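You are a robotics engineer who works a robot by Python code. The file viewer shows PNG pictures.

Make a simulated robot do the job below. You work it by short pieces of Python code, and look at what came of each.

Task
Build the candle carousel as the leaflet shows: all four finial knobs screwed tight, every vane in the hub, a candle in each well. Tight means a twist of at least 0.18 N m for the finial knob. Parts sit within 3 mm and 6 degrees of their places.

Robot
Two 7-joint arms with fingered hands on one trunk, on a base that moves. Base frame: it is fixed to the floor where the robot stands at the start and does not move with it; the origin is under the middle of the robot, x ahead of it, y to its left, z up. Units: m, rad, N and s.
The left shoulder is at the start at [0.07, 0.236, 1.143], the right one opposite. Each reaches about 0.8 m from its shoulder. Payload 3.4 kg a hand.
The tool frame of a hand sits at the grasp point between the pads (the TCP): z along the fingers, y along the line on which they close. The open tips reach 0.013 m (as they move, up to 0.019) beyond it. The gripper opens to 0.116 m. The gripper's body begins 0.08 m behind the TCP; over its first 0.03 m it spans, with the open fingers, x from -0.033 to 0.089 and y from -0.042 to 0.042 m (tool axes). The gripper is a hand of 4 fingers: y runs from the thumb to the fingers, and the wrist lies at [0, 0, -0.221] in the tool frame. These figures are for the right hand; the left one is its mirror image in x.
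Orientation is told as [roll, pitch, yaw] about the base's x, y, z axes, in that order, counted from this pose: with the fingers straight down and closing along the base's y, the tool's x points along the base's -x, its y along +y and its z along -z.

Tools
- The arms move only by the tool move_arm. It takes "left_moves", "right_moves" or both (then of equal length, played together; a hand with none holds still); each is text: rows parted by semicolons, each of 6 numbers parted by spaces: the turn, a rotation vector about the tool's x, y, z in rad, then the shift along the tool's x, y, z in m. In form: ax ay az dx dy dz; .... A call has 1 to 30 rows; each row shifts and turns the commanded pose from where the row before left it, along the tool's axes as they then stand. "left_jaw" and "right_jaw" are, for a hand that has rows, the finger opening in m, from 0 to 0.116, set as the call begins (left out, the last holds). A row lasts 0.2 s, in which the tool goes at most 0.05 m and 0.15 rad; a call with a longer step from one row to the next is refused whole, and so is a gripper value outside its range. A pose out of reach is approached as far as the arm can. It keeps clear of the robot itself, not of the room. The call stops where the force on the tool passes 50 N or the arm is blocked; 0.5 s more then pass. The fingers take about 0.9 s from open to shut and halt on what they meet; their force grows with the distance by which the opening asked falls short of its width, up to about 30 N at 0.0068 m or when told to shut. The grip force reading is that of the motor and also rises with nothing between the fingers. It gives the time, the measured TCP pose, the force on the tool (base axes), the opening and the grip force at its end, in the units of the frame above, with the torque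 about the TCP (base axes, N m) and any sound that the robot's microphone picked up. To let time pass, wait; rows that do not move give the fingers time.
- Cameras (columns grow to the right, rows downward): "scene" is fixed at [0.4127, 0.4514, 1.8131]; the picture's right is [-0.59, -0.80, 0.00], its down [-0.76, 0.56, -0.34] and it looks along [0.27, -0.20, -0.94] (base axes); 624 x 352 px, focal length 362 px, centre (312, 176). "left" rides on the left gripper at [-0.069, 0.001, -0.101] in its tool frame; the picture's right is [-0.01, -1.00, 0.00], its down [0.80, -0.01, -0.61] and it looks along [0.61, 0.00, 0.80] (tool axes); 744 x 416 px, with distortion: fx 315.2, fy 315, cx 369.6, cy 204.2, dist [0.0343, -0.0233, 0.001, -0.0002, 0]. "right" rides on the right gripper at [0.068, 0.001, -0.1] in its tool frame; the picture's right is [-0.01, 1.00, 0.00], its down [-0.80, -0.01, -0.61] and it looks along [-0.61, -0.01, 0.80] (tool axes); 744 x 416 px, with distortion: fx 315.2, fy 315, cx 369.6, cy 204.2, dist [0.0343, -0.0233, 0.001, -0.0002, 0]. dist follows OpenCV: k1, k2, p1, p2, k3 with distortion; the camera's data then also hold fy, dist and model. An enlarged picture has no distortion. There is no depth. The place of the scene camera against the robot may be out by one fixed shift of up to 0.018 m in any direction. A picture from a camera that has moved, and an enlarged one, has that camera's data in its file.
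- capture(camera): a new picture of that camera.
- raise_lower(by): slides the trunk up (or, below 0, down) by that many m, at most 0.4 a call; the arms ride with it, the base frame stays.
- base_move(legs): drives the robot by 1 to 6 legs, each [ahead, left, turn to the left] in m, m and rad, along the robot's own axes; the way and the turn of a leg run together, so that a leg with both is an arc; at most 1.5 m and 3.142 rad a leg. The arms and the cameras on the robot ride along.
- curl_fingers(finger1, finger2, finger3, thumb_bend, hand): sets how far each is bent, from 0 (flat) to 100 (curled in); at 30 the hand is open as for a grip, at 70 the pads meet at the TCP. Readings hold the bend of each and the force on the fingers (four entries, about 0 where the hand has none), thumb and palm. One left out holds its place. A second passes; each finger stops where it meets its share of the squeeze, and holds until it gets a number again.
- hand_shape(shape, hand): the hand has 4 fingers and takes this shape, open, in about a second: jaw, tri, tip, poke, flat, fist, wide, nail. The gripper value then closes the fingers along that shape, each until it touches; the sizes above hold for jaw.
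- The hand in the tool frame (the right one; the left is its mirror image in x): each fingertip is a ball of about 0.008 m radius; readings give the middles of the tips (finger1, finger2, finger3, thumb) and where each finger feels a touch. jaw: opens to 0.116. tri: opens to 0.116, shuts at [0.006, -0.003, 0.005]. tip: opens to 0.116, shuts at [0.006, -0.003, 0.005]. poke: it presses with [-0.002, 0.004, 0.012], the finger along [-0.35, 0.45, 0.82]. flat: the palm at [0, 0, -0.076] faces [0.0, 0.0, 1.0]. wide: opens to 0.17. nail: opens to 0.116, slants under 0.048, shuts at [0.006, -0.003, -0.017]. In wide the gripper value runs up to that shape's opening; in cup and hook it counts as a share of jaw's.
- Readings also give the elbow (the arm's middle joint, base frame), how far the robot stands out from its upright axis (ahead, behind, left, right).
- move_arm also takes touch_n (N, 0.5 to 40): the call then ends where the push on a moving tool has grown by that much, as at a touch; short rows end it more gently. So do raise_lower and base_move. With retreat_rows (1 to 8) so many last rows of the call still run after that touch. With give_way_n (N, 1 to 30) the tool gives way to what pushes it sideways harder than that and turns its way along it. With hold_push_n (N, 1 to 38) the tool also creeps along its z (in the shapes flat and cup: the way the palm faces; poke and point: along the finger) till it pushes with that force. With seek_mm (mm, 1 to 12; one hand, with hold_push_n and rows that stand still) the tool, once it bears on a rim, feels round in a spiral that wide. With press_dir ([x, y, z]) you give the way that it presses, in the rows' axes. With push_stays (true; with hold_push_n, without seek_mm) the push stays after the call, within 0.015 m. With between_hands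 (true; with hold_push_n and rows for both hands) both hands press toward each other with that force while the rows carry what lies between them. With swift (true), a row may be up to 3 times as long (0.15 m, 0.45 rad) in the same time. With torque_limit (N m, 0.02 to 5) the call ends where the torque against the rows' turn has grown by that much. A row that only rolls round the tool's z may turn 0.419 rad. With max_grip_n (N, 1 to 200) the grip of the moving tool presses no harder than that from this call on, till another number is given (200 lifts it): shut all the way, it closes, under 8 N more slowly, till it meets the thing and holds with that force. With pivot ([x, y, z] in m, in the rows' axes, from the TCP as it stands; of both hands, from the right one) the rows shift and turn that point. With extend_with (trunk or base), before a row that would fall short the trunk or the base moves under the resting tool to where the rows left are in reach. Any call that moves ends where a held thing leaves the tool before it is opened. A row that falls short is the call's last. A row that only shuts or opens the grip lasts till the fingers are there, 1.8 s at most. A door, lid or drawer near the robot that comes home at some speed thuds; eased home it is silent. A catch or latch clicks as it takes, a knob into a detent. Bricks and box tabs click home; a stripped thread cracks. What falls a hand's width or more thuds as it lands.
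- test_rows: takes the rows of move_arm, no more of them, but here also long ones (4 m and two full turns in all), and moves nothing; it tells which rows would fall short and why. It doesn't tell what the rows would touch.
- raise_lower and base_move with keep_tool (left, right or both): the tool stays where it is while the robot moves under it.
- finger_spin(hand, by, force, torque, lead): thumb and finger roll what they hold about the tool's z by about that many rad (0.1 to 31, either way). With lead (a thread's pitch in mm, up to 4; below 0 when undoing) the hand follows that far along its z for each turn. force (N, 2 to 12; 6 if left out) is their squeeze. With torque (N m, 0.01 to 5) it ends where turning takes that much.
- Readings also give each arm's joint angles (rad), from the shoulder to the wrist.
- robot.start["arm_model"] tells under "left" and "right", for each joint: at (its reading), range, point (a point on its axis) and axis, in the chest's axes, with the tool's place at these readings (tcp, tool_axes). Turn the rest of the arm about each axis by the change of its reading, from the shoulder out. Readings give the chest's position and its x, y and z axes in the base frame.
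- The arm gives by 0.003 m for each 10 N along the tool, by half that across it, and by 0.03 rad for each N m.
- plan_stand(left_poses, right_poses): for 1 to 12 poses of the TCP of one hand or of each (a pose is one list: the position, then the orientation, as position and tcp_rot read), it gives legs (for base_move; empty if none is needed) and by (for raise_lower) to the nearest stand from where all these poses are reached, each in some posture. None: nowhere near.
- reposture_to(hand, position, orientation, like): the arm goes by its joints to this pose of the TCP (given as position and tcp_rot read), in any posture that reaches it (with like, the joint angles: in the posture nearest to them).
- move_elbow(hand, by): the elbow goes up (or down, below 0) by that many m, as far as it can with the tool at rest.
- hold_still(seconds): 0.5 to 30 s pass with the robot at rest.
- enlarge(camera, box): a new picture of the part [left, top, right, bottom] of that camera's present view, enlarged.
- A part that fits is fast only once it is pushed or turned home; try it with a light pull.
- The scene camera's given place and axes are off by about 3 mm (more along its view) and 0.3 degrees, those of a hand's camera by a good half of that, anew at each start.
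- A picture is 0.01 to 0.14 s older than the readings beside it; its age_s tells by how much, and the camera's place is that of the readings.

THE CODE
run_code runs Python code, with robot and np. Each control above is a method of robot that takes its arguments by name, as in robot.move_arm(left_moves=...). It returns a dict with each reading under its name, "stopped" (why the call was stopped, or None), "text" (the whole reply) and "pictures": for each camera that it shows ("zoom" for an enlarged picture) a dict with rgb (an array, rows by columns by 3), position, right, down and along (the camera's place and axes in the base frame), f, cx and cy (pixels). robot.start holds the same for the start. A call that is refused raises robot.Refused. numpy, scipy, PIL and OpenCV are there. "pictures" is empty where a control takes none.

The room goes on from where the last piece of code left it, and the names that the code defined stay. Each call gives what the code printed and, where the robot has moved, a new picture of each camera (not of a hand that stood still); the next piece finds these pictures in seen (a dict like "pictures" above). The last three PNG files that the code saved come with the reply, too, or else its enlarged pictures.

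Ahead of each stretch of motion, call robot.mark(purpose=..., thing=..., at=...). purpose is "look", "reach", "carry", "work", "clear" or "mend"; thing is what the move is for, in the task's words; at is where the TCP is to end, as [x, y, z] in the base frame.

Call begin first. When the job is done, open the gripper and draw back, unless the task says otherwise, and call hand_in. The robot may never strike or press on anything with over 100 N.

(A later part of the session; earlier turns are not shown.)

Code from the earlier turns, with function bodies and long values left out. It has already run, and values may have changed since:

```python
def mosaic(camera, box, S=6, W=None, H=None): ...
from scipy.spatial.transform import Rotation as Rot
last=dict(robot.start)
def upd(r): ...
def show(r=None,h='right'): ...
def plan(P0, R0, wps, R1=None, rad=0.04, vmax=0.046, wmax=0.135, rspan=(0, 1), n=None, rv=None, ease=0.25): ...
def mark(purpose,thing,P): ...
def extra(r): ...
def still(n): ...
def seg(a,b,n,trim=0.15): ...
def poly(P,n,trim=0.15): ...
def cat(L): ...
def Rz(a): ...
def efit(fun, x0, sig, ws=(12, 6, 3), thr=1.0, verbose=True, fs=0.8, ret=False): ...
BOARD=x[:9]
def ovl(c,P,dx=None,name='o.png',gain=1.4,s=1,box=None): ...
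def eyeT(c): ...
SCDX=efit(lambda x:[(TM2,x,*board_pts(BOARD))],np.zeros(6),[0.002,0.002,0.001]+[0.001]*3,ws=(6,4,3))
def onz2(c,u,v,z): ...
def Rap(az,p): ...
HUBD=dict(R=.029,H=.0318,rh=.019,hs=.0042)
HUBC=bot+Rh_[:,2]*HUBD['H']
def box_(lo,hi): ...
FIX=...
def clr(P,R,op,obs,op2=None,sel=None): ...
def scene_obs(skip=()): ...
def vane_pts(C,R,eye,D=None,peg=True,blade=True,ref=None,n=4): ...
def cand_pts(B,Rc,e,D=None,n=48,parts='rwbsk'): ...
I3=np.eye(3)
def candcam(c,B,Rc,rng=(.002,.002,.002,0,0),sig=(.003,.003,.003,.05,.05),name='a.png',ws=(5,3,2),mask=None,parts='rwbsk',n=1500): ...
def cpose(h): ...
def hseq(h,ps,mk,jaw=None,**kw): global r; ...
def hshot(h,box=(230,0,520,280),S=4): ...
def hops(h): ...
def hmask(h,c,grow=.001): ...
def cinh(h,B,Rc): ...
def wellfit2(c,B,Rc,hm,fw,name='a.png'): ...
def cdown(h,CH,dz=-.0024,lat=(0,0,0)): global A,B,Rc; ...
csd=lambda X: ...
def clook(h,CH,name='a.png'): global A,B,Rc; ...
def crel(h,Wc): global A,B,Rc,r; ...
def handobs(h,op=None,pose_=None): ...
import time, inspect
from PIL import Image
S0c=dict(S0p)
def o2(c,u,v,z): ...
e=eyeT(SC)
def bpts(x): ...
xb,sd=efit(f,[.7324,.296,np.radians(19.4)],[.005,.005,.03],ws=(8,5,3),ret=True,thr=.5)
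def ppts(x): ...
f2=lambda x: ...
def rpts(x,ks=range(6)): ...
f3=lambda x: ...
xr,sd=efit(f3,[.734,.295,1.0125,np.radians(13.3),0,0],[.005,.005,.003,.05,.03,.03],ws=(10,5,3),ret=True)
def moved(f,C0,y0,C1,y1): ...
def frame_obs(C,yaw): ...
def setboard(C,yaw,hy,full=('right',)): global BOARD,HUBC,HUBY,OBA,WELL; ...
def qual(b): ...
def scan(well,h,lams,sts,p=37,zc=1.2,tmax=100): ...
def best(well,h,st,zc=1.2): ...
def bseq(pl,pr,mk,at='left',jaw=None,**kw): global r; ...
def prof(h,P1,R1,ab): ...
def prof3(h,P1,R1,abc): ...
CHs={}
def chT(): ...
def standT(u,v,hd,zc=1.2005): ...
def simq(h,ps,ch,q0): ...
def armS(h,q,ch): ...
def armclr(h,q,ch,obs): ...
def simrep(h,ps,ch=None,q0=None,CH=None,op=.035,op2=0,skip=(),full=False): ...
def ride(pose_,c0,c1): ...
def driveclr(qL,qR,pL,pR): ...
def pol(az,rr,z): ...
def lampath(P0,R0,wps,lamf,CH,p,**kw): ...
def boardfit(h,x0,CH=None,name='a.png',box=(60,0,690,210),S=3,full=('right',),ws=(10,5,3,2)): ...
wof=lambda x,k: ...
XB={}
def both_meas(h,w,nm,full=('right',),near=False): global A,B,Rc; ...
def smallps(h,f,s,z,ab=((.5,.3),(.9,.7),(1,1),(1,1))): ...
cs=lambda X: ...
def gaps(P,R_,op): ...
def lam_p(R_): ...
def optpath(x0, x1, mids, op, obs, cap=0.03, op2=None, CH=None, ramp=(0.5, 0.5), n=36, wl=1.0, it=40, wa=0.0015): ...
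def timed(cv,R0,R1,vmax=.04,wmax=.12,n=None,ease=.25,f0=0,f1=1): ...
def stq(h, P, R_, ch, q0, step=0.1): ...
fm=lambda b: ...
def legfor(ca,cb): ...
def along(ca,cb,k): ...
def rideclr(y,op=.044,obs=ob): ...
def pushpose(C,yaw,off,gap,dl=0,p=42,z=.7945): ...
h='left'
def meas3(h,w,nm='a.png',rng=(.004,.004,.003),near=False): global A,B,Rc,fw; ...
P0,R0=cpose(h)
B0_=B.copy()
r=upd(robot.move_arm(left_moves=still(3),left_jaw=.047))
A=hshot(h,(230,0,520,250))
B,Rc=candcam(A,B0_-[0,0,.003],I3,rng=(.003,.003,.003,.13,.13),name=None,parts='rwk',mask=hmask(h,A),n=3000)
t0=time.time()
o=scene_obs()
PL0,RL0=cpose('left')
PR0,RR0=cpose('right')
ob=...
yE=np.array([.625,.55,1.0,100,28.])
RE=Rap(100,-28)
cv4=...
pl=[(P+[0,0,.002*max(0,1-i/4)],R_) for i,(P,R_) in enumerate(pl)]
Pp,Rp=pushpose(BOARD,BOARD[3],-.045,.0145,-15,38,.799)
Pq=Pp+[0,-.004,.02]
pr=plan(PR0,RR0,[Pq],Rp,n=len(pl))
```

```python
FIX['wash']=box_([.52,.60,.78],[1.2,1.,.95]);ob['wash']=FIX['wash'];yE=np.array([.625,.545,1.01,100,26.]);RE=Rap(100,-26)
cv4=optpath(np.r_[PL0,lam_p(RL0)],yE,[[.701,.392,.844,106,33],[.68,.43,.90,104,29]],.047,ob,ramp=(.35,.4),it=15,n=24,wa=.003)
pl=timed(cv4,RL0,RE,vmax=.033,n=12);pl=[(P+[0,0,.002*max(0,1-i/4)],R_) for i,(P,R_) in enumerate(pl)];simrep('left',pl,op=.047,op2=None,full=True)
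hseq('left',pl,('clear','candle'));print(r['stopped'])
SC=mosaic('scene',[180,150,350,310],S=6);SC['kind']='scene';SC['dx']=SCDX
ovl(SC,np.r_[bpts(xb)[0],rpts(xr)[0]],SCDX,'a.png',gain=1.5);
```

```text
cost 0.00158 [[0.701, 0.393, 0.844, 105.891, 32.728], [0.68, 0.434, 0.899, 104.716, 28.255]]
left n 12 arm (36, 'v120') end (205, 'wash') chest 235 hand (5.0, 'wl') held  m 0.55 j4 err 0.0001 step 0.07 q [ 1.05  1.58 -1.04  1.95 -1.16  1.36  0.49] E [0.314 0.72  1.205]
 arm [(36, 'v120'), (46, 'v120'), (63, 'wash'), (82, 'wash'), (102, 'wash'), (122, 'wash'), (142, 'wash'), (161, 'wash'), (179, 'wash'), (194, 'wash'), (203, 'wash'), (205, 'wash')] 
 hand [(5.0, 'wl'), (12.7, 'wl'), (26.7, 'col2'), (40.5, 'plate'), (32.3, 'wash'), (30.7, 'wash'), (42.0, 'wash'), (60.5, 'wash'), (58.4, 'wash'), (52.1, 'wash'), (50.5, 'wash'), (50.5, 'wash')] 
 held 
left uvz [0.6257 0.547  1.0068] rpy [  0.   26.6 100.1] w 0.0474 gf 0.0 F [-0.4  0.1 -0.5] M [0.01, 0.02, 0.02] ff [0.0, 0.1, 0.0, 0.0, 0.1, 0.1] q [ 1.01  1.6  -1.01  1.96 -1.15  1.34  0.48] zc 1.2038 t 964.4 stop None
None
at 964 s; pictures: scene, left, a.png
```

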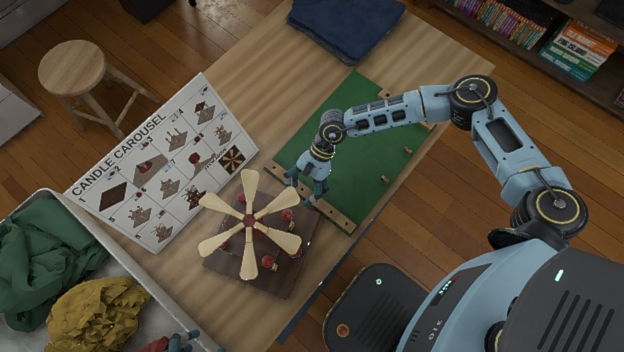

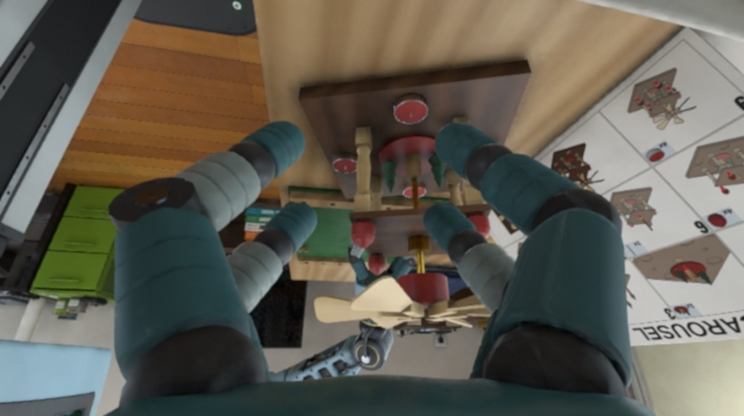

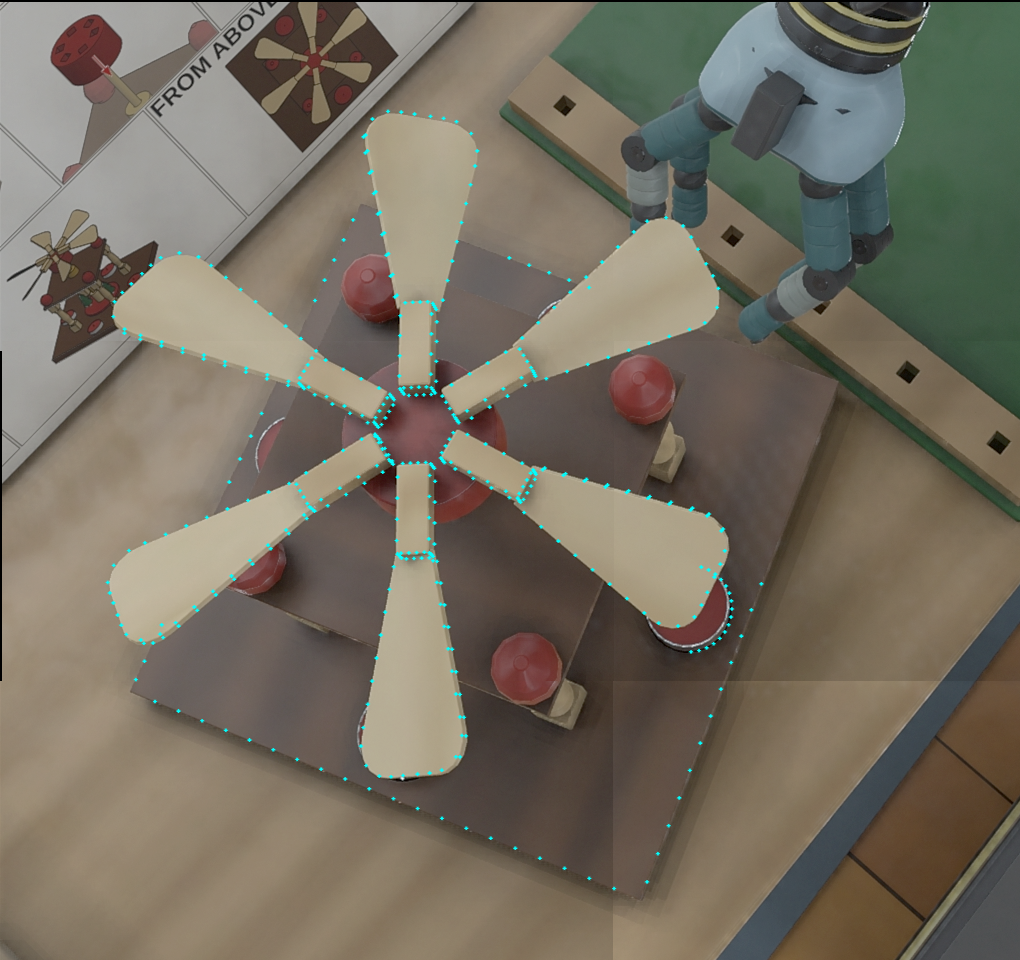

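```python
h='right';XB[h]=boardfit(h,BOARD[:4].copy(),None,None,box=(120,0,620,260),full=('right','near','far','left'),ws=(10,6,3,2));PR0,RR0=cpose(h)
Pp,Rp=pushpose(XB[h],XB[h][3],-.046,.015,-15,38,.799);o=scene_obs();print(clr(Pp,Rp,.004,o))
Pq=Pp+[0,-.002,.016];pr=plan(PR0,RR0,[Pq],Rp,n=7);simrep(h,pr,op=.044,op2=None)
hseq(h,pr,('mend','candle carousel'),jaw=.004,max_grip_n=12);print(r['stopped'],hops(h))
XB[h]=boardfit(h,XB[h],None,'a.png',box=(120,0,620,260),full=('right','near','far','left'),ws=(10,6,3,2))
P0,R0=cpose(h);print((P0+R0@[.019,0,.004]-XB[h][:3])@Rz(XB[h][3]))
```

```text
efit n 84 inl 79 med 0.17
right board [0.7354 0.2966 0.803  0.3364] yaw 19.27 sd [0.13 0.15 0.11 0.93]
{'vrack': 1.4, 'board': 3.4, 'mat': 4.9, 'wr': 7.1}
right n 7 arm (88, 'v240') end (88, 'v240') chest 219 hand (8.2, 'board') held  m 0.85 j3 err 0.0002 step 0.03 q [ 1.24  0.59 -1.71  1.3  -1.08  0.85  0.33] E [ 0.528 -0.153  1.122]
right uvz [0.7362 0.159  0.8286] rpy [  0.1 -37.9  94.4] w 0.0055 gf 0.0 F [ 0.3  1.4 -0.1] M [0.03, 0.01, 0.0] ff [0.1, 0.1, 0.0, 0.0, 0.0, 0.0] q [ 1.24  0.6  -1.71  1.32 -1.09  0.85  0.34] zc 1.2038 t 966.3 stop None
None (np.float64(0.0017999999999999995), np.float64(0.0024999999999999988))
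efit n 45 inl 40 med 0.36
right board [0.7359 0.2953 0.8027 0.3382] yaw 19.38 sd [0.27 0.27 0.17 1.28]
[-0.0467 -0.1413  0.0128]
at 966 s; pictures: scene, right, a.png
```

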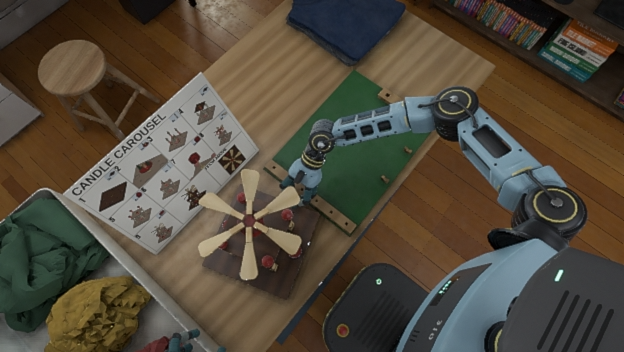

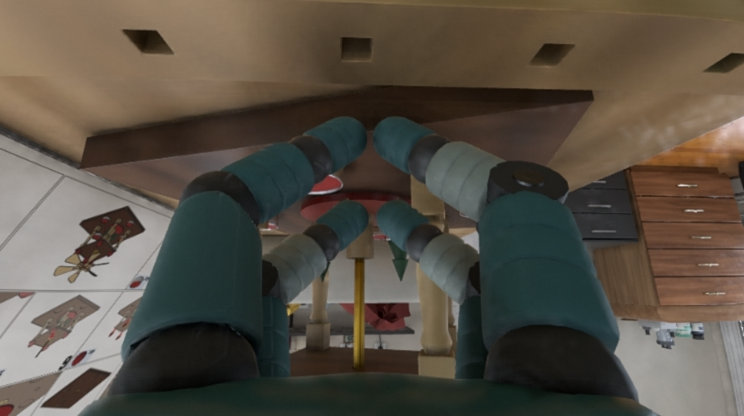

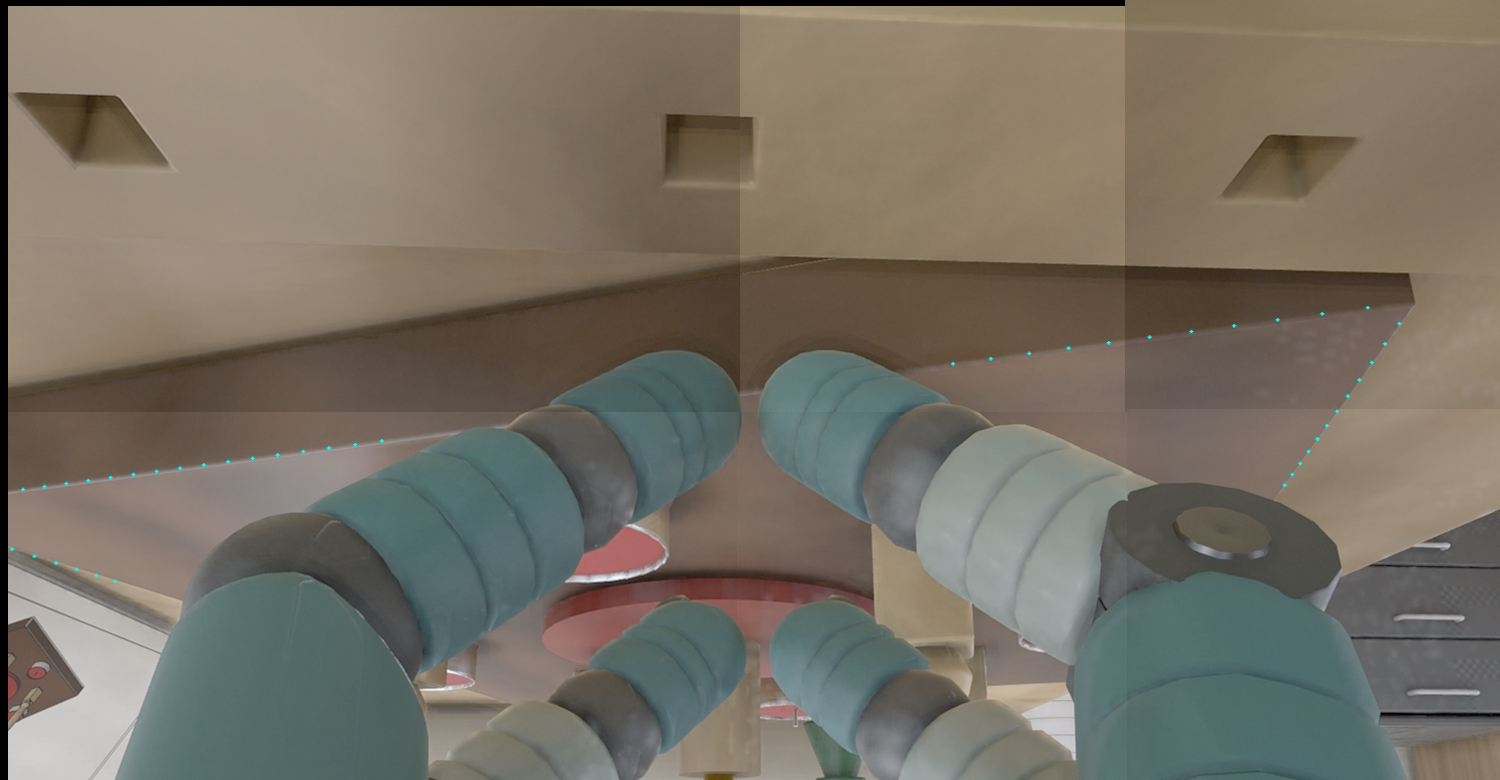

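```python
nrm=Rz(XB[h][3])@[0,1,0];ps=[(P0+nrm*a+[0,0,z],R0) for a,z in((.0005,-.004),(.0012,-.009),(.0018,-.0135),(.002,-.0162))]
print([list(clr(P,R_,.004,o).items())[:2] for P,R_ in ps])
hseq(h,ps,('mend','candle carousel'),touch_n=3)
if r['stopped'] is None:
    P1=ps[-1][0];dr=np.array([np.cos(np.radians(110)),np.sin(np.radians(110)),0])
    ps=[(P1+dr*s+[0,0,-.002*min(1,s/.015)],R0) for s in(.002,.005,.009,.0135,.018,.0225,.027,.0315,.036,.040,.042)]
    hseq(h,ps,('mend','candle carousel'),touch_n=14)
print(r['stopped'])
SC=mosaic('scene',[170,160,340,320],S=6);SC['kind']='scene';SC['dx']=SCDX
ovl(SC,np.r_[bpts(xb)[0]],SCDX,'a.png',gain=1.5);
```

```text
[[('board', 7.8), ('vrack', 7.9)], [('vrack', 5.1), ('board', 5.1)], [('vrack', 2.5), ('board', 4.4)], [('vrack', 0.9), ('board', 4.2)]]
right uvz [0.7355 0.1612 0.8115] rpy [  0.2 -37.9  94.4] w 0.0051 gf 0.1 F [ 0.6 -0.2  0.6] M [0.02, 0.0, 0.01] ff [0.1, 0.1, 0.0, 0.1, 0.0, 0.0] q [ 1.21  0.58 -1.71  1.27 -1.09  0.83  0.3 ] zc 1.2038 t 967.7 stop None
right uvz [0.7229 0.1974 0.8131] rpy [ -0.3 -37.7  94.6] w 0.0051 gf 0.1 F [ 0.6 -5.1 -1.2] M [-0.09, -0.06, 0.09] ff [5.1, 0.0, 0.1, 0.1, 0.1, 0.0] q [ 1.22  0.52 -1.74  1.32 -1.15  0.76  0.43] zc 1.2051 t 970.5 stop None
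  >> right_touch: [[0.0141, 0.0131, 0.0134], -, -, -]
None
at 971 s; pictures: scene, right, a.png
```

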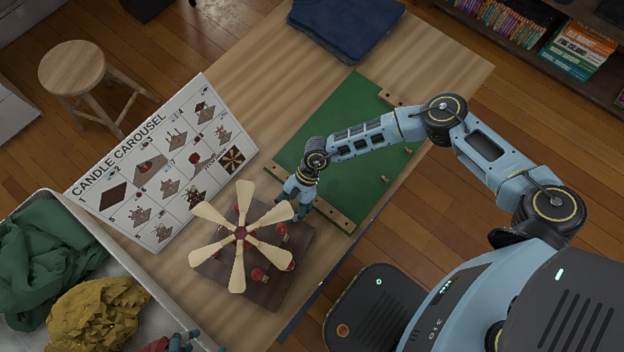

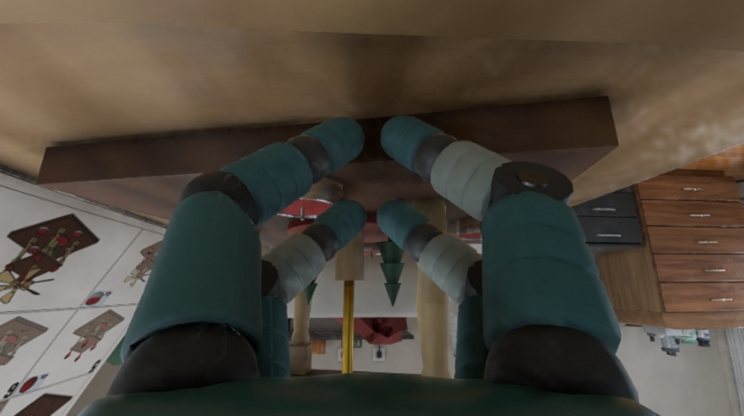

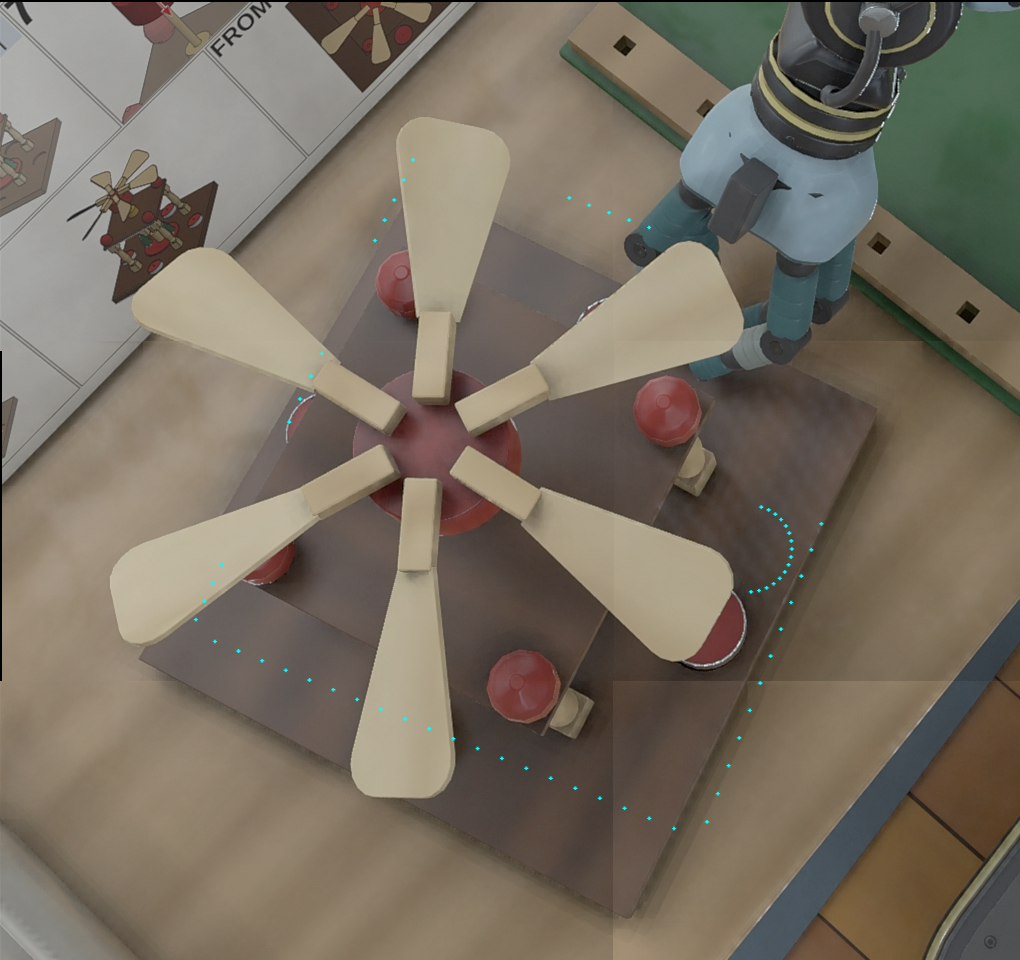

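```python
def scenefit(SC,cor,tips,name='a.png'):
    # cor: pixels of the far-left, near-left and near-right corners; tips: hub and the near vane's tip
    global e
    e=eyeT(SC);c=[onz2(SC,u,v,.8024) for u,v in cor];yaw=np.arctan2(*(c[0]-c[1])[1::-1]);C=(c[0]+c[2])/2
    def bp(x):
        C=np.r_[x[0],x[1],.8024];R_=Rz(x[2]);c=[C+R_@[a*.125,b*.125,0] for a,b in((1,-1),(1,1),(-1,1),(-1,-1))];return cat([seg(c[1],c[2],30,.03),seg(c[2],c[3],30,.03),seg(c[3],c[3]+(c[0]-c[3])*.25,8),seg(c[1],c[1]+(c[0]-c[1])*.15,4)])
    x=efit(lambda x:[(SC,SCDX,*bp(x))],[C[0],C[1],yaw],[.005,.005,.03],ws=(6,4,2),thr=.5)
    Hc,T_=[onz2(SC,u,v,1.0125+.007*k) for k,(u,v) in enumerate(tips)];hy=np.arctan2(*(Hc-T_)[1::-1])
    def rp(z,ks=range(6)):
        R_=Rot.from_rotvec([z[4],z[5],0]).as_matrix()@Rz(z[3]);return cat([vane_pts(z[:3]+R_@Rz(k*np.pi/3)@[HUBD['rh'],0,0],R_@Rz(k*np.pi/3),e,peg=False,ref=(Hc+Rz(hy+k*np.pi/3)@[HUBD['rh'],0,0],Rz(hy+k*np.pi/3))) for k in ks])
    z=efit(lambda z:[(SC,SCDX,*rp(z))],[x[0],x[1],1.0125,hy,0,0],[.005,.005,.003,.05,.03,.03],ws=(12,6,3))
    print('board',x[:2],'yaw %.1f'%np.degrees(x[2]),'rotor',z[:3],np.degrees(z[3:]).round(1));ovl(SC,np.r_[bp(x)[0],rp(z)[0]],SCDX,name,gain=1.5);return x,z
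xb2,xr2=scenefit(SC,((139,658),(628,917),(876,407)),((428,441),(705,622)))
S0c['rgb']=np.asarray(S0c['rgb']).astype(np.uint8);S0u={k:v for k,v in S0c.items() if k!='blur'}
def bp0(x):
    C=np.r_[x[0],x[1],.8024];return poly([C+Rz(x[2])@[a*.125,b*.125,0] for a,b in((1,-1),(1,1),(-1,1),(-1,-1))],20,.05)
xs=efit(lambda x:[(S0u,SCDX,*bp0(x))],[.7448,.3655,0],[.005,.005,.03],ws=(3,2),thr=.5);print('start',xs[:2],np.degrees(xs[2]))
P0,R0=cpose(h);print((P0+R0@[.0141,.0131,.0134]-np.r_[xb2[0]+.0015,xb2[1],.8024])@Rz(xb2[2]))
```

```text
efit n 69 inl 56 med 0.27
efit n 405 inl 230 med 0.83
board [0.7273 0.3272] yaw 14.1 rotor [0.7284 0.3272 1.0145] [ 9.2 -0.7  0.4]
efit n 80 inl 78 med 0.23
start [0.7469 0.3658] -0.14303479524935156
[-0.0507 -0.1251 -0.0086]
at 971 s; pictures: a.png
```

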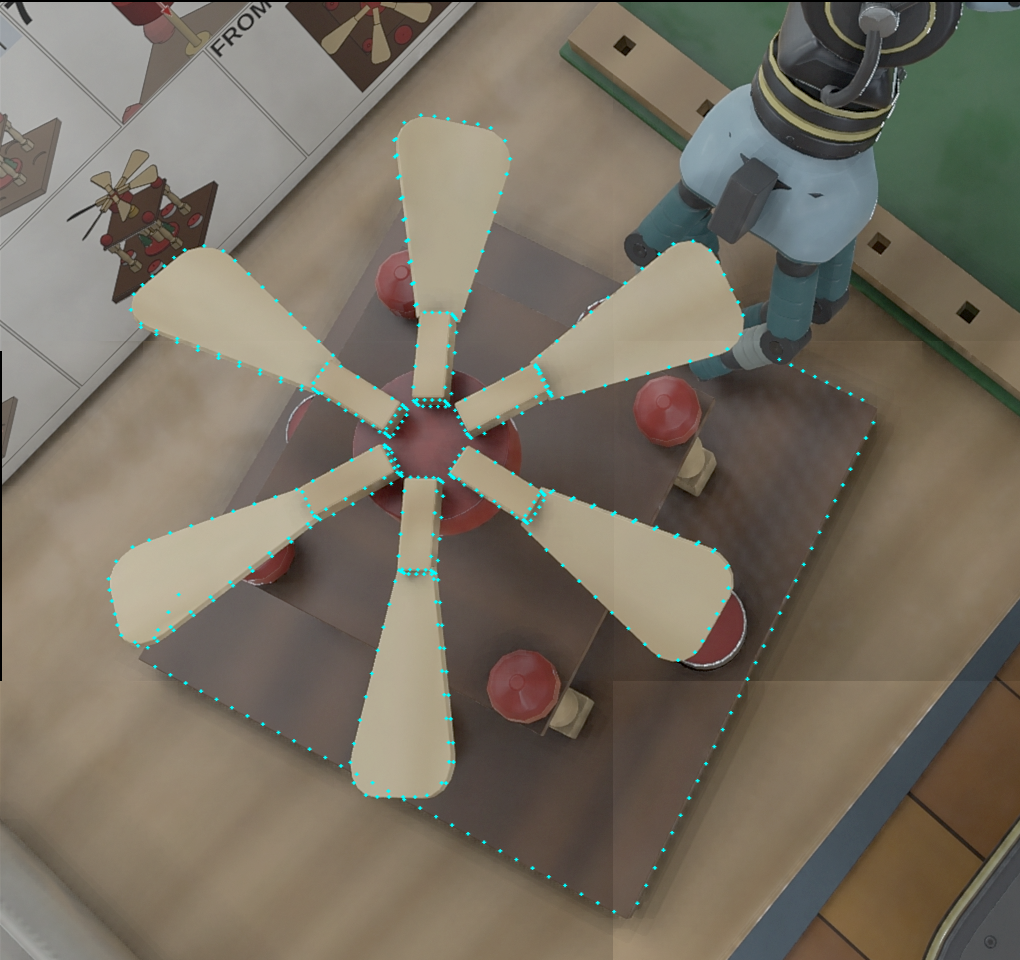

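```python
def pushsim(x,off,ang,L,c=.122,mu=.45):
    x=np.array(x,float);px=off;py=-.125;d=np.array([np.cos(np.radians(ang)),np.sin(np.radians(ang))]);n=100
    for i in range(n):
        Q=Rz(x[2])[:2,:2];vp=Q.T@d*L/n;M=np.eye(2)+np.outer([-py,px],[-py,px])/c**2;f=np.linalg.solve(M,vp)
        if abs(f[0])>mu*f[1]:
            f=np.array([np.sign(f[0])*mu,1]);f*=vp[1]/(M@f)[1];px+=vp[0]-(M@f)[0]
        x[:2]+=Q@f;x[2]+=(px*f[1]-py*f[0])/c**2
    return x,px
print('check',pushsim([.7334,.2967,np.radians(19.3)],-.052,110,.036))
for off,ang,L in((-.051,100,.045),(-.085,98,.058),(-.10,97,.062),(-.105,92,.06),(-.105,102,.066)):
    for mu in(.2,.5):
        x,px=pushsim(xb2,off,ang,L,mu=mu);print(off,ang,L,mu,((x[:2]-xs[:2])*1000).round(1),np.degrees(x[2]).round(1),round(px,3))
```

```text
check (array([0.7295, 0.3298, 0.2748]), -0.052)
-0.051 100 0.045 0.2 [-20.3   3.7] 10.2 -0.049
-0.051 100 0.045 0.5 [-19.2   4.2] 10.6 -0.051
-0.085 98 0.058 0.2 [-18.1   7.6] 4.9 -0.073
-0.085 98 0.058 0.5 [-11.   11.5] 7.2 -0.085
-0.1 97 0.062 0.2 [-17.4   6.5] 3.0 -0.083
-0.1 97 0.062 0.5 [-7.3 12. ] 6.0 -0.1
-0.105 92 0.06 0.2 [-17.5   4. ] 3.3 -0.083
-0.105 92 0.06 0.5 [-5.6 10.8] 6.8 -0.103
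-0.105 102 0.066 0.2 [-16.9   6.8] 1.8 -0.092
-0.105 102 0.066 0.5 [-8.8 11.2] 4.0 -0.105
at 971 s; pictures: none, as the robot has not moved
```

```python
setboard(xb2+[.0015,0,0],xb2[2],xr2[3],full=('right','near','far','left'));o=scene_obs();P0,R0=cpose(h);ex,ey=Rz(xb2[2])[:,0],Rz(xb2[2])[:,1];dr=np.array([np.cos(np.radians(97)),np.sin(np.radians(97)),0])
ps=[(P0+ex*a+ey*b,R0) for a,b in((-.001,-.003),(-.007,-.0058),(-.018,-.0068),(-.031,-.0068),(-.043,-.006),(-.050,-.004),(-.052,-.001))];Pc=P0+ex*-.052
print([list(clr(P,R_,.004,o).items())[:3] for P,R_ in ps])
ss=(.003,.008,.013,.018,.023,.028,.033,.038,.043,.048,.052,.055)
ps+=[(Pc+dr*s,Rz(np.radians(-4*s/.055))@R0) for s in ss];simrep(h,ps[:7],op=.004,op2=None);print(simq(h,ps,chT(),last[h+'_joint angles'])[-1].round(2))
hseq(h,ps,('mend','candle carousel'),touch_n=14);print(r['stopped'])
SC=mosaic('scene',[150,170,320,330],S=6);SC['kind']='scene';SC['dx']=SCDX
ovl(SC,bp0(xs)[0],SCDX,'a.png',gain=1.5);
```

```text
[[('board', 3.2), ('wr', 4.7), ('table', 7.3)], [('board', 6.0), ('table', 7.3), ('wr', 9.4)], [('board', 7.0), ('table', 7.3), ('vrack', 19.0)], [('board', 7.0), ('table', 7.3), ('vrack', 16.9)], [('board', 6.2), ('table', 7.3), ('vrack', 15.6)], [('board', 4.2), ('table', 7.3), ('vrack', 15.9)], [('board', 1.2), ('table', 7.3), ('vrack', 17.7)]]
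right n 7 arm (86, 'v240') end (102, 'v240') chest 209 hand (1.2, 'board') held  m 0.74 j3 err 0.0002 step 0.07 q [ 1.25  0.66 -1.82  1.58 -1.25  0.66  0.55] E [ 0.519 -0.17   1.124]
[ 1.29  0.52 -1.89  1.58 -1.39  0.55  0.85  0.  ]
right uvz [0.6658 0.2413 0.8129] rpy [  0.1 -37.5  90.5] w 0.0051 gf 0.1 F [-0.6 -3.8 -2.1] M [-0.07, -0.01, 0.03] ff [4.1, 0.0, 0.0, 0.1, 0.0, 0.0] q [ 1.29  0.52 -1.89  1.6  -1.41  0.56  0.87] zc 1.2051 t 975.9 stop None
  >> right_touch: [[0.0143, 0.012, 0.0141], -, -, -]
None
at 976 s; pictures: scene, right, a.png
```

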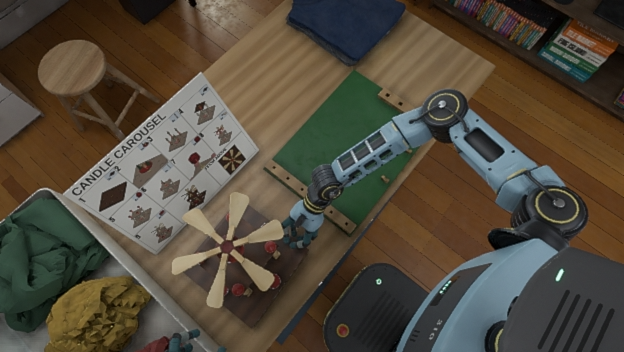

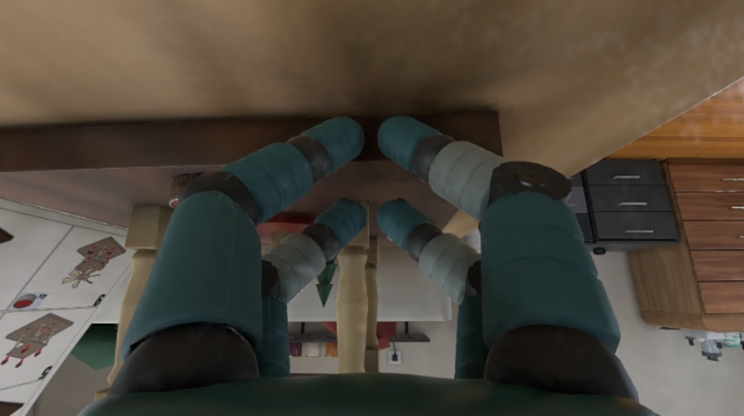

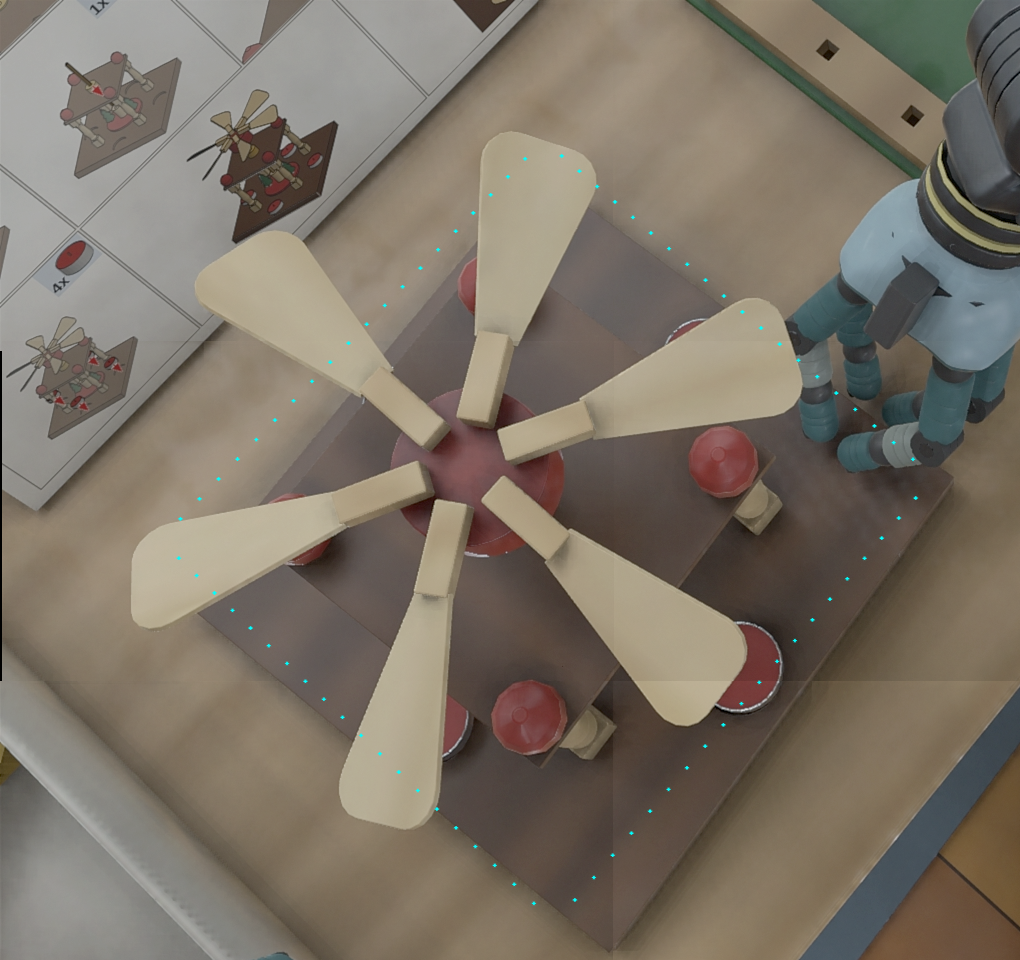

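```python
xb3,xr3=scenefit(SC,((195,610),(610,951),(953,481)),((468,460),(722,690)));print((xb3[:2]-xs[:2])*1000,np.degrees(xr3[3]-xb3[2]))
setboard(xb3+[.0015,0,0],xb3[2],xr3[3],full=('right','near','far','left'));o=scene_obs();PR0,RR0=cpose(h)
RE=Rap(-92,-33);pr=plan(PR0,RR0,[PR0+[0,-.014,.004],PR0+[0,-.05,.05],np.array([.66,.10,.93])],RE,rad=.02,vmax=.03,rspan=(.3,1));simrep(h,pr,op=.004,op2=None,full=True);simrep(h,pr,op=.06,op2=None,full=True)
import os,glob;fs=sorted(glob.glob('/workdir/runs/start0/*'),key=os.path.getmtime);print(len(fs),[os.path.basename(f) for f in fs[-6:]])
```

```text
efit n 63 inl 54 med 0.24
efit n 413 inl 222 med 0.92
board [0.7287 0.369 ] yaw 4.2 rotor [0.7302 0.3679 1.014 ] [ 0.7 -0.4  0.6]
[-18.2051   3.2326] -3.476089443743814
right n 9 arm (102, 'v240') end (236, 'v240') chest 197 hand (5.9, 'board') held  m 0.55 j4 err 0.0001 step 0.08 q [ 1.55  1.03 -1.83  1.96 -1.29  0.86  0.81] E [ 0.465 -0.245  1.194]
 arm [(102, 'v240'), (114, 'v240'), (130, 'v240'), (148, 'v240'), (170, 'v240'), (192, 'v240'), (215, 'v240'), (231, 'v240'), (236, 'v240')] 
 hand [(5.9, 'board'), (20.0, 'table'), (41.1, 'table'), (56.0, 'vrack'), (58.8, 'vrack'), (71.4, 'vrack'), (87.7, 'vrack'), (98.7, 'vrack'), (102.7, 'vrack')] 
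 held 
right n 9 arm (102, 'v240') end (236, 'v240') chest 197 hand (5.1, 'board') held  m 0.55 j4 err 0.0001 step 0.08 q [ 1.55  1.03 -1.83  1.96 -1.29  0.86  0.81] E [ 0.465 -0.245  1.194]
 arm [(102, 'v240'), (114, 'v240'), (130, 'v240'), (148, 'v240'), (170, 'v240'), (192, 'v240'), (215, 'v240'), (231, 'v240'), (236, 'v240')] 
 hand [(5.1, 'board'), (20.7, 'board'), (42.5, 'table'), (55.5, 'vrack'), (59.5, 'vrack'), (73.0, 'vrack'), (89.2, 'vrack'), (100.3, 'vrack'), (104.2, 'vrack')] 
 held 
66 ['f.png', 'e.png', 'c.png', 'b.png', 'pics', 'a.png']
at 976 s; pictures: a.png
```

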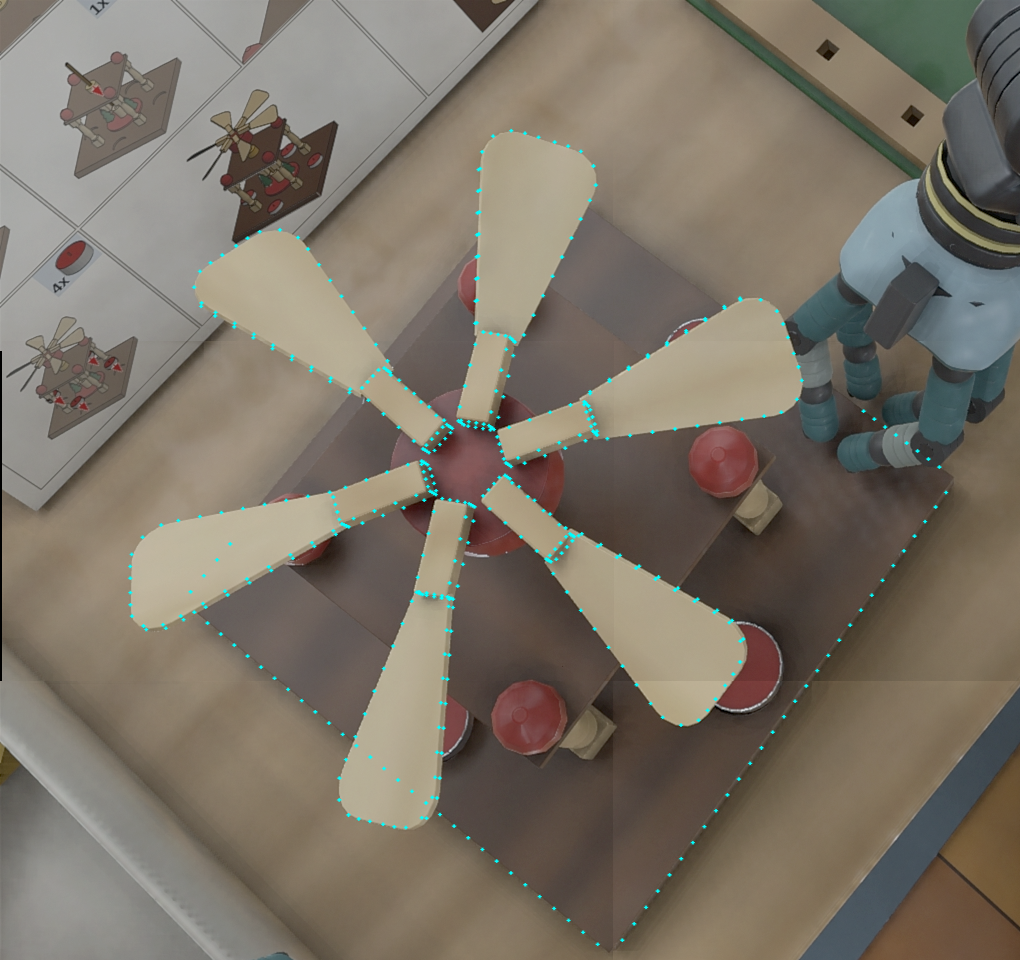

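```python
pr[0]=(PR0+[0,-.006,.0005],RR0)
hseq(h,pr,('clear','candle carousel'),jaw=.08);print(r['stopped'],hops(h))
CR=mosaic('right',[230,90,520,390],S=4);CR['kind']='right';CR['dx']=None
Image.fromarray(np.clip((CR['rgb'][::-1,::-1]/255.)**(1/1.6)*255,0,255).astype(np.uint8)).save('a.png')
CL=mosaic('left',[250,40,560,380],S=4);CL['kind']='left';CL['dx']=None
Image.fromarray(np.clip((CL['rgb'][::-1,::-1]/255.)**(1/1.6)*255,0,255).astype(np.uint8)).save('b.png')
```

```text
right uvz [0.6574 0.0999 0.9297] rpy [ -0.3 -33.2  87.9] w 0.0799 gf 0.1 F [-0.1 -0.3  0.4] M [0.01, -0.02, -0.01] ff [0.0, 0.0, 0.0, 0.0, 0.0, 0.0] q [ 1.56  1.05 -1.84  1.99 -1.3   0.85  0.82] zc 1.2013 t 978.2 stop None
None (np.float64(0.08020000000000001), np.float64(0.07959999999999999))
at 978 s; pictures: scene, right, a.png, b.png
```

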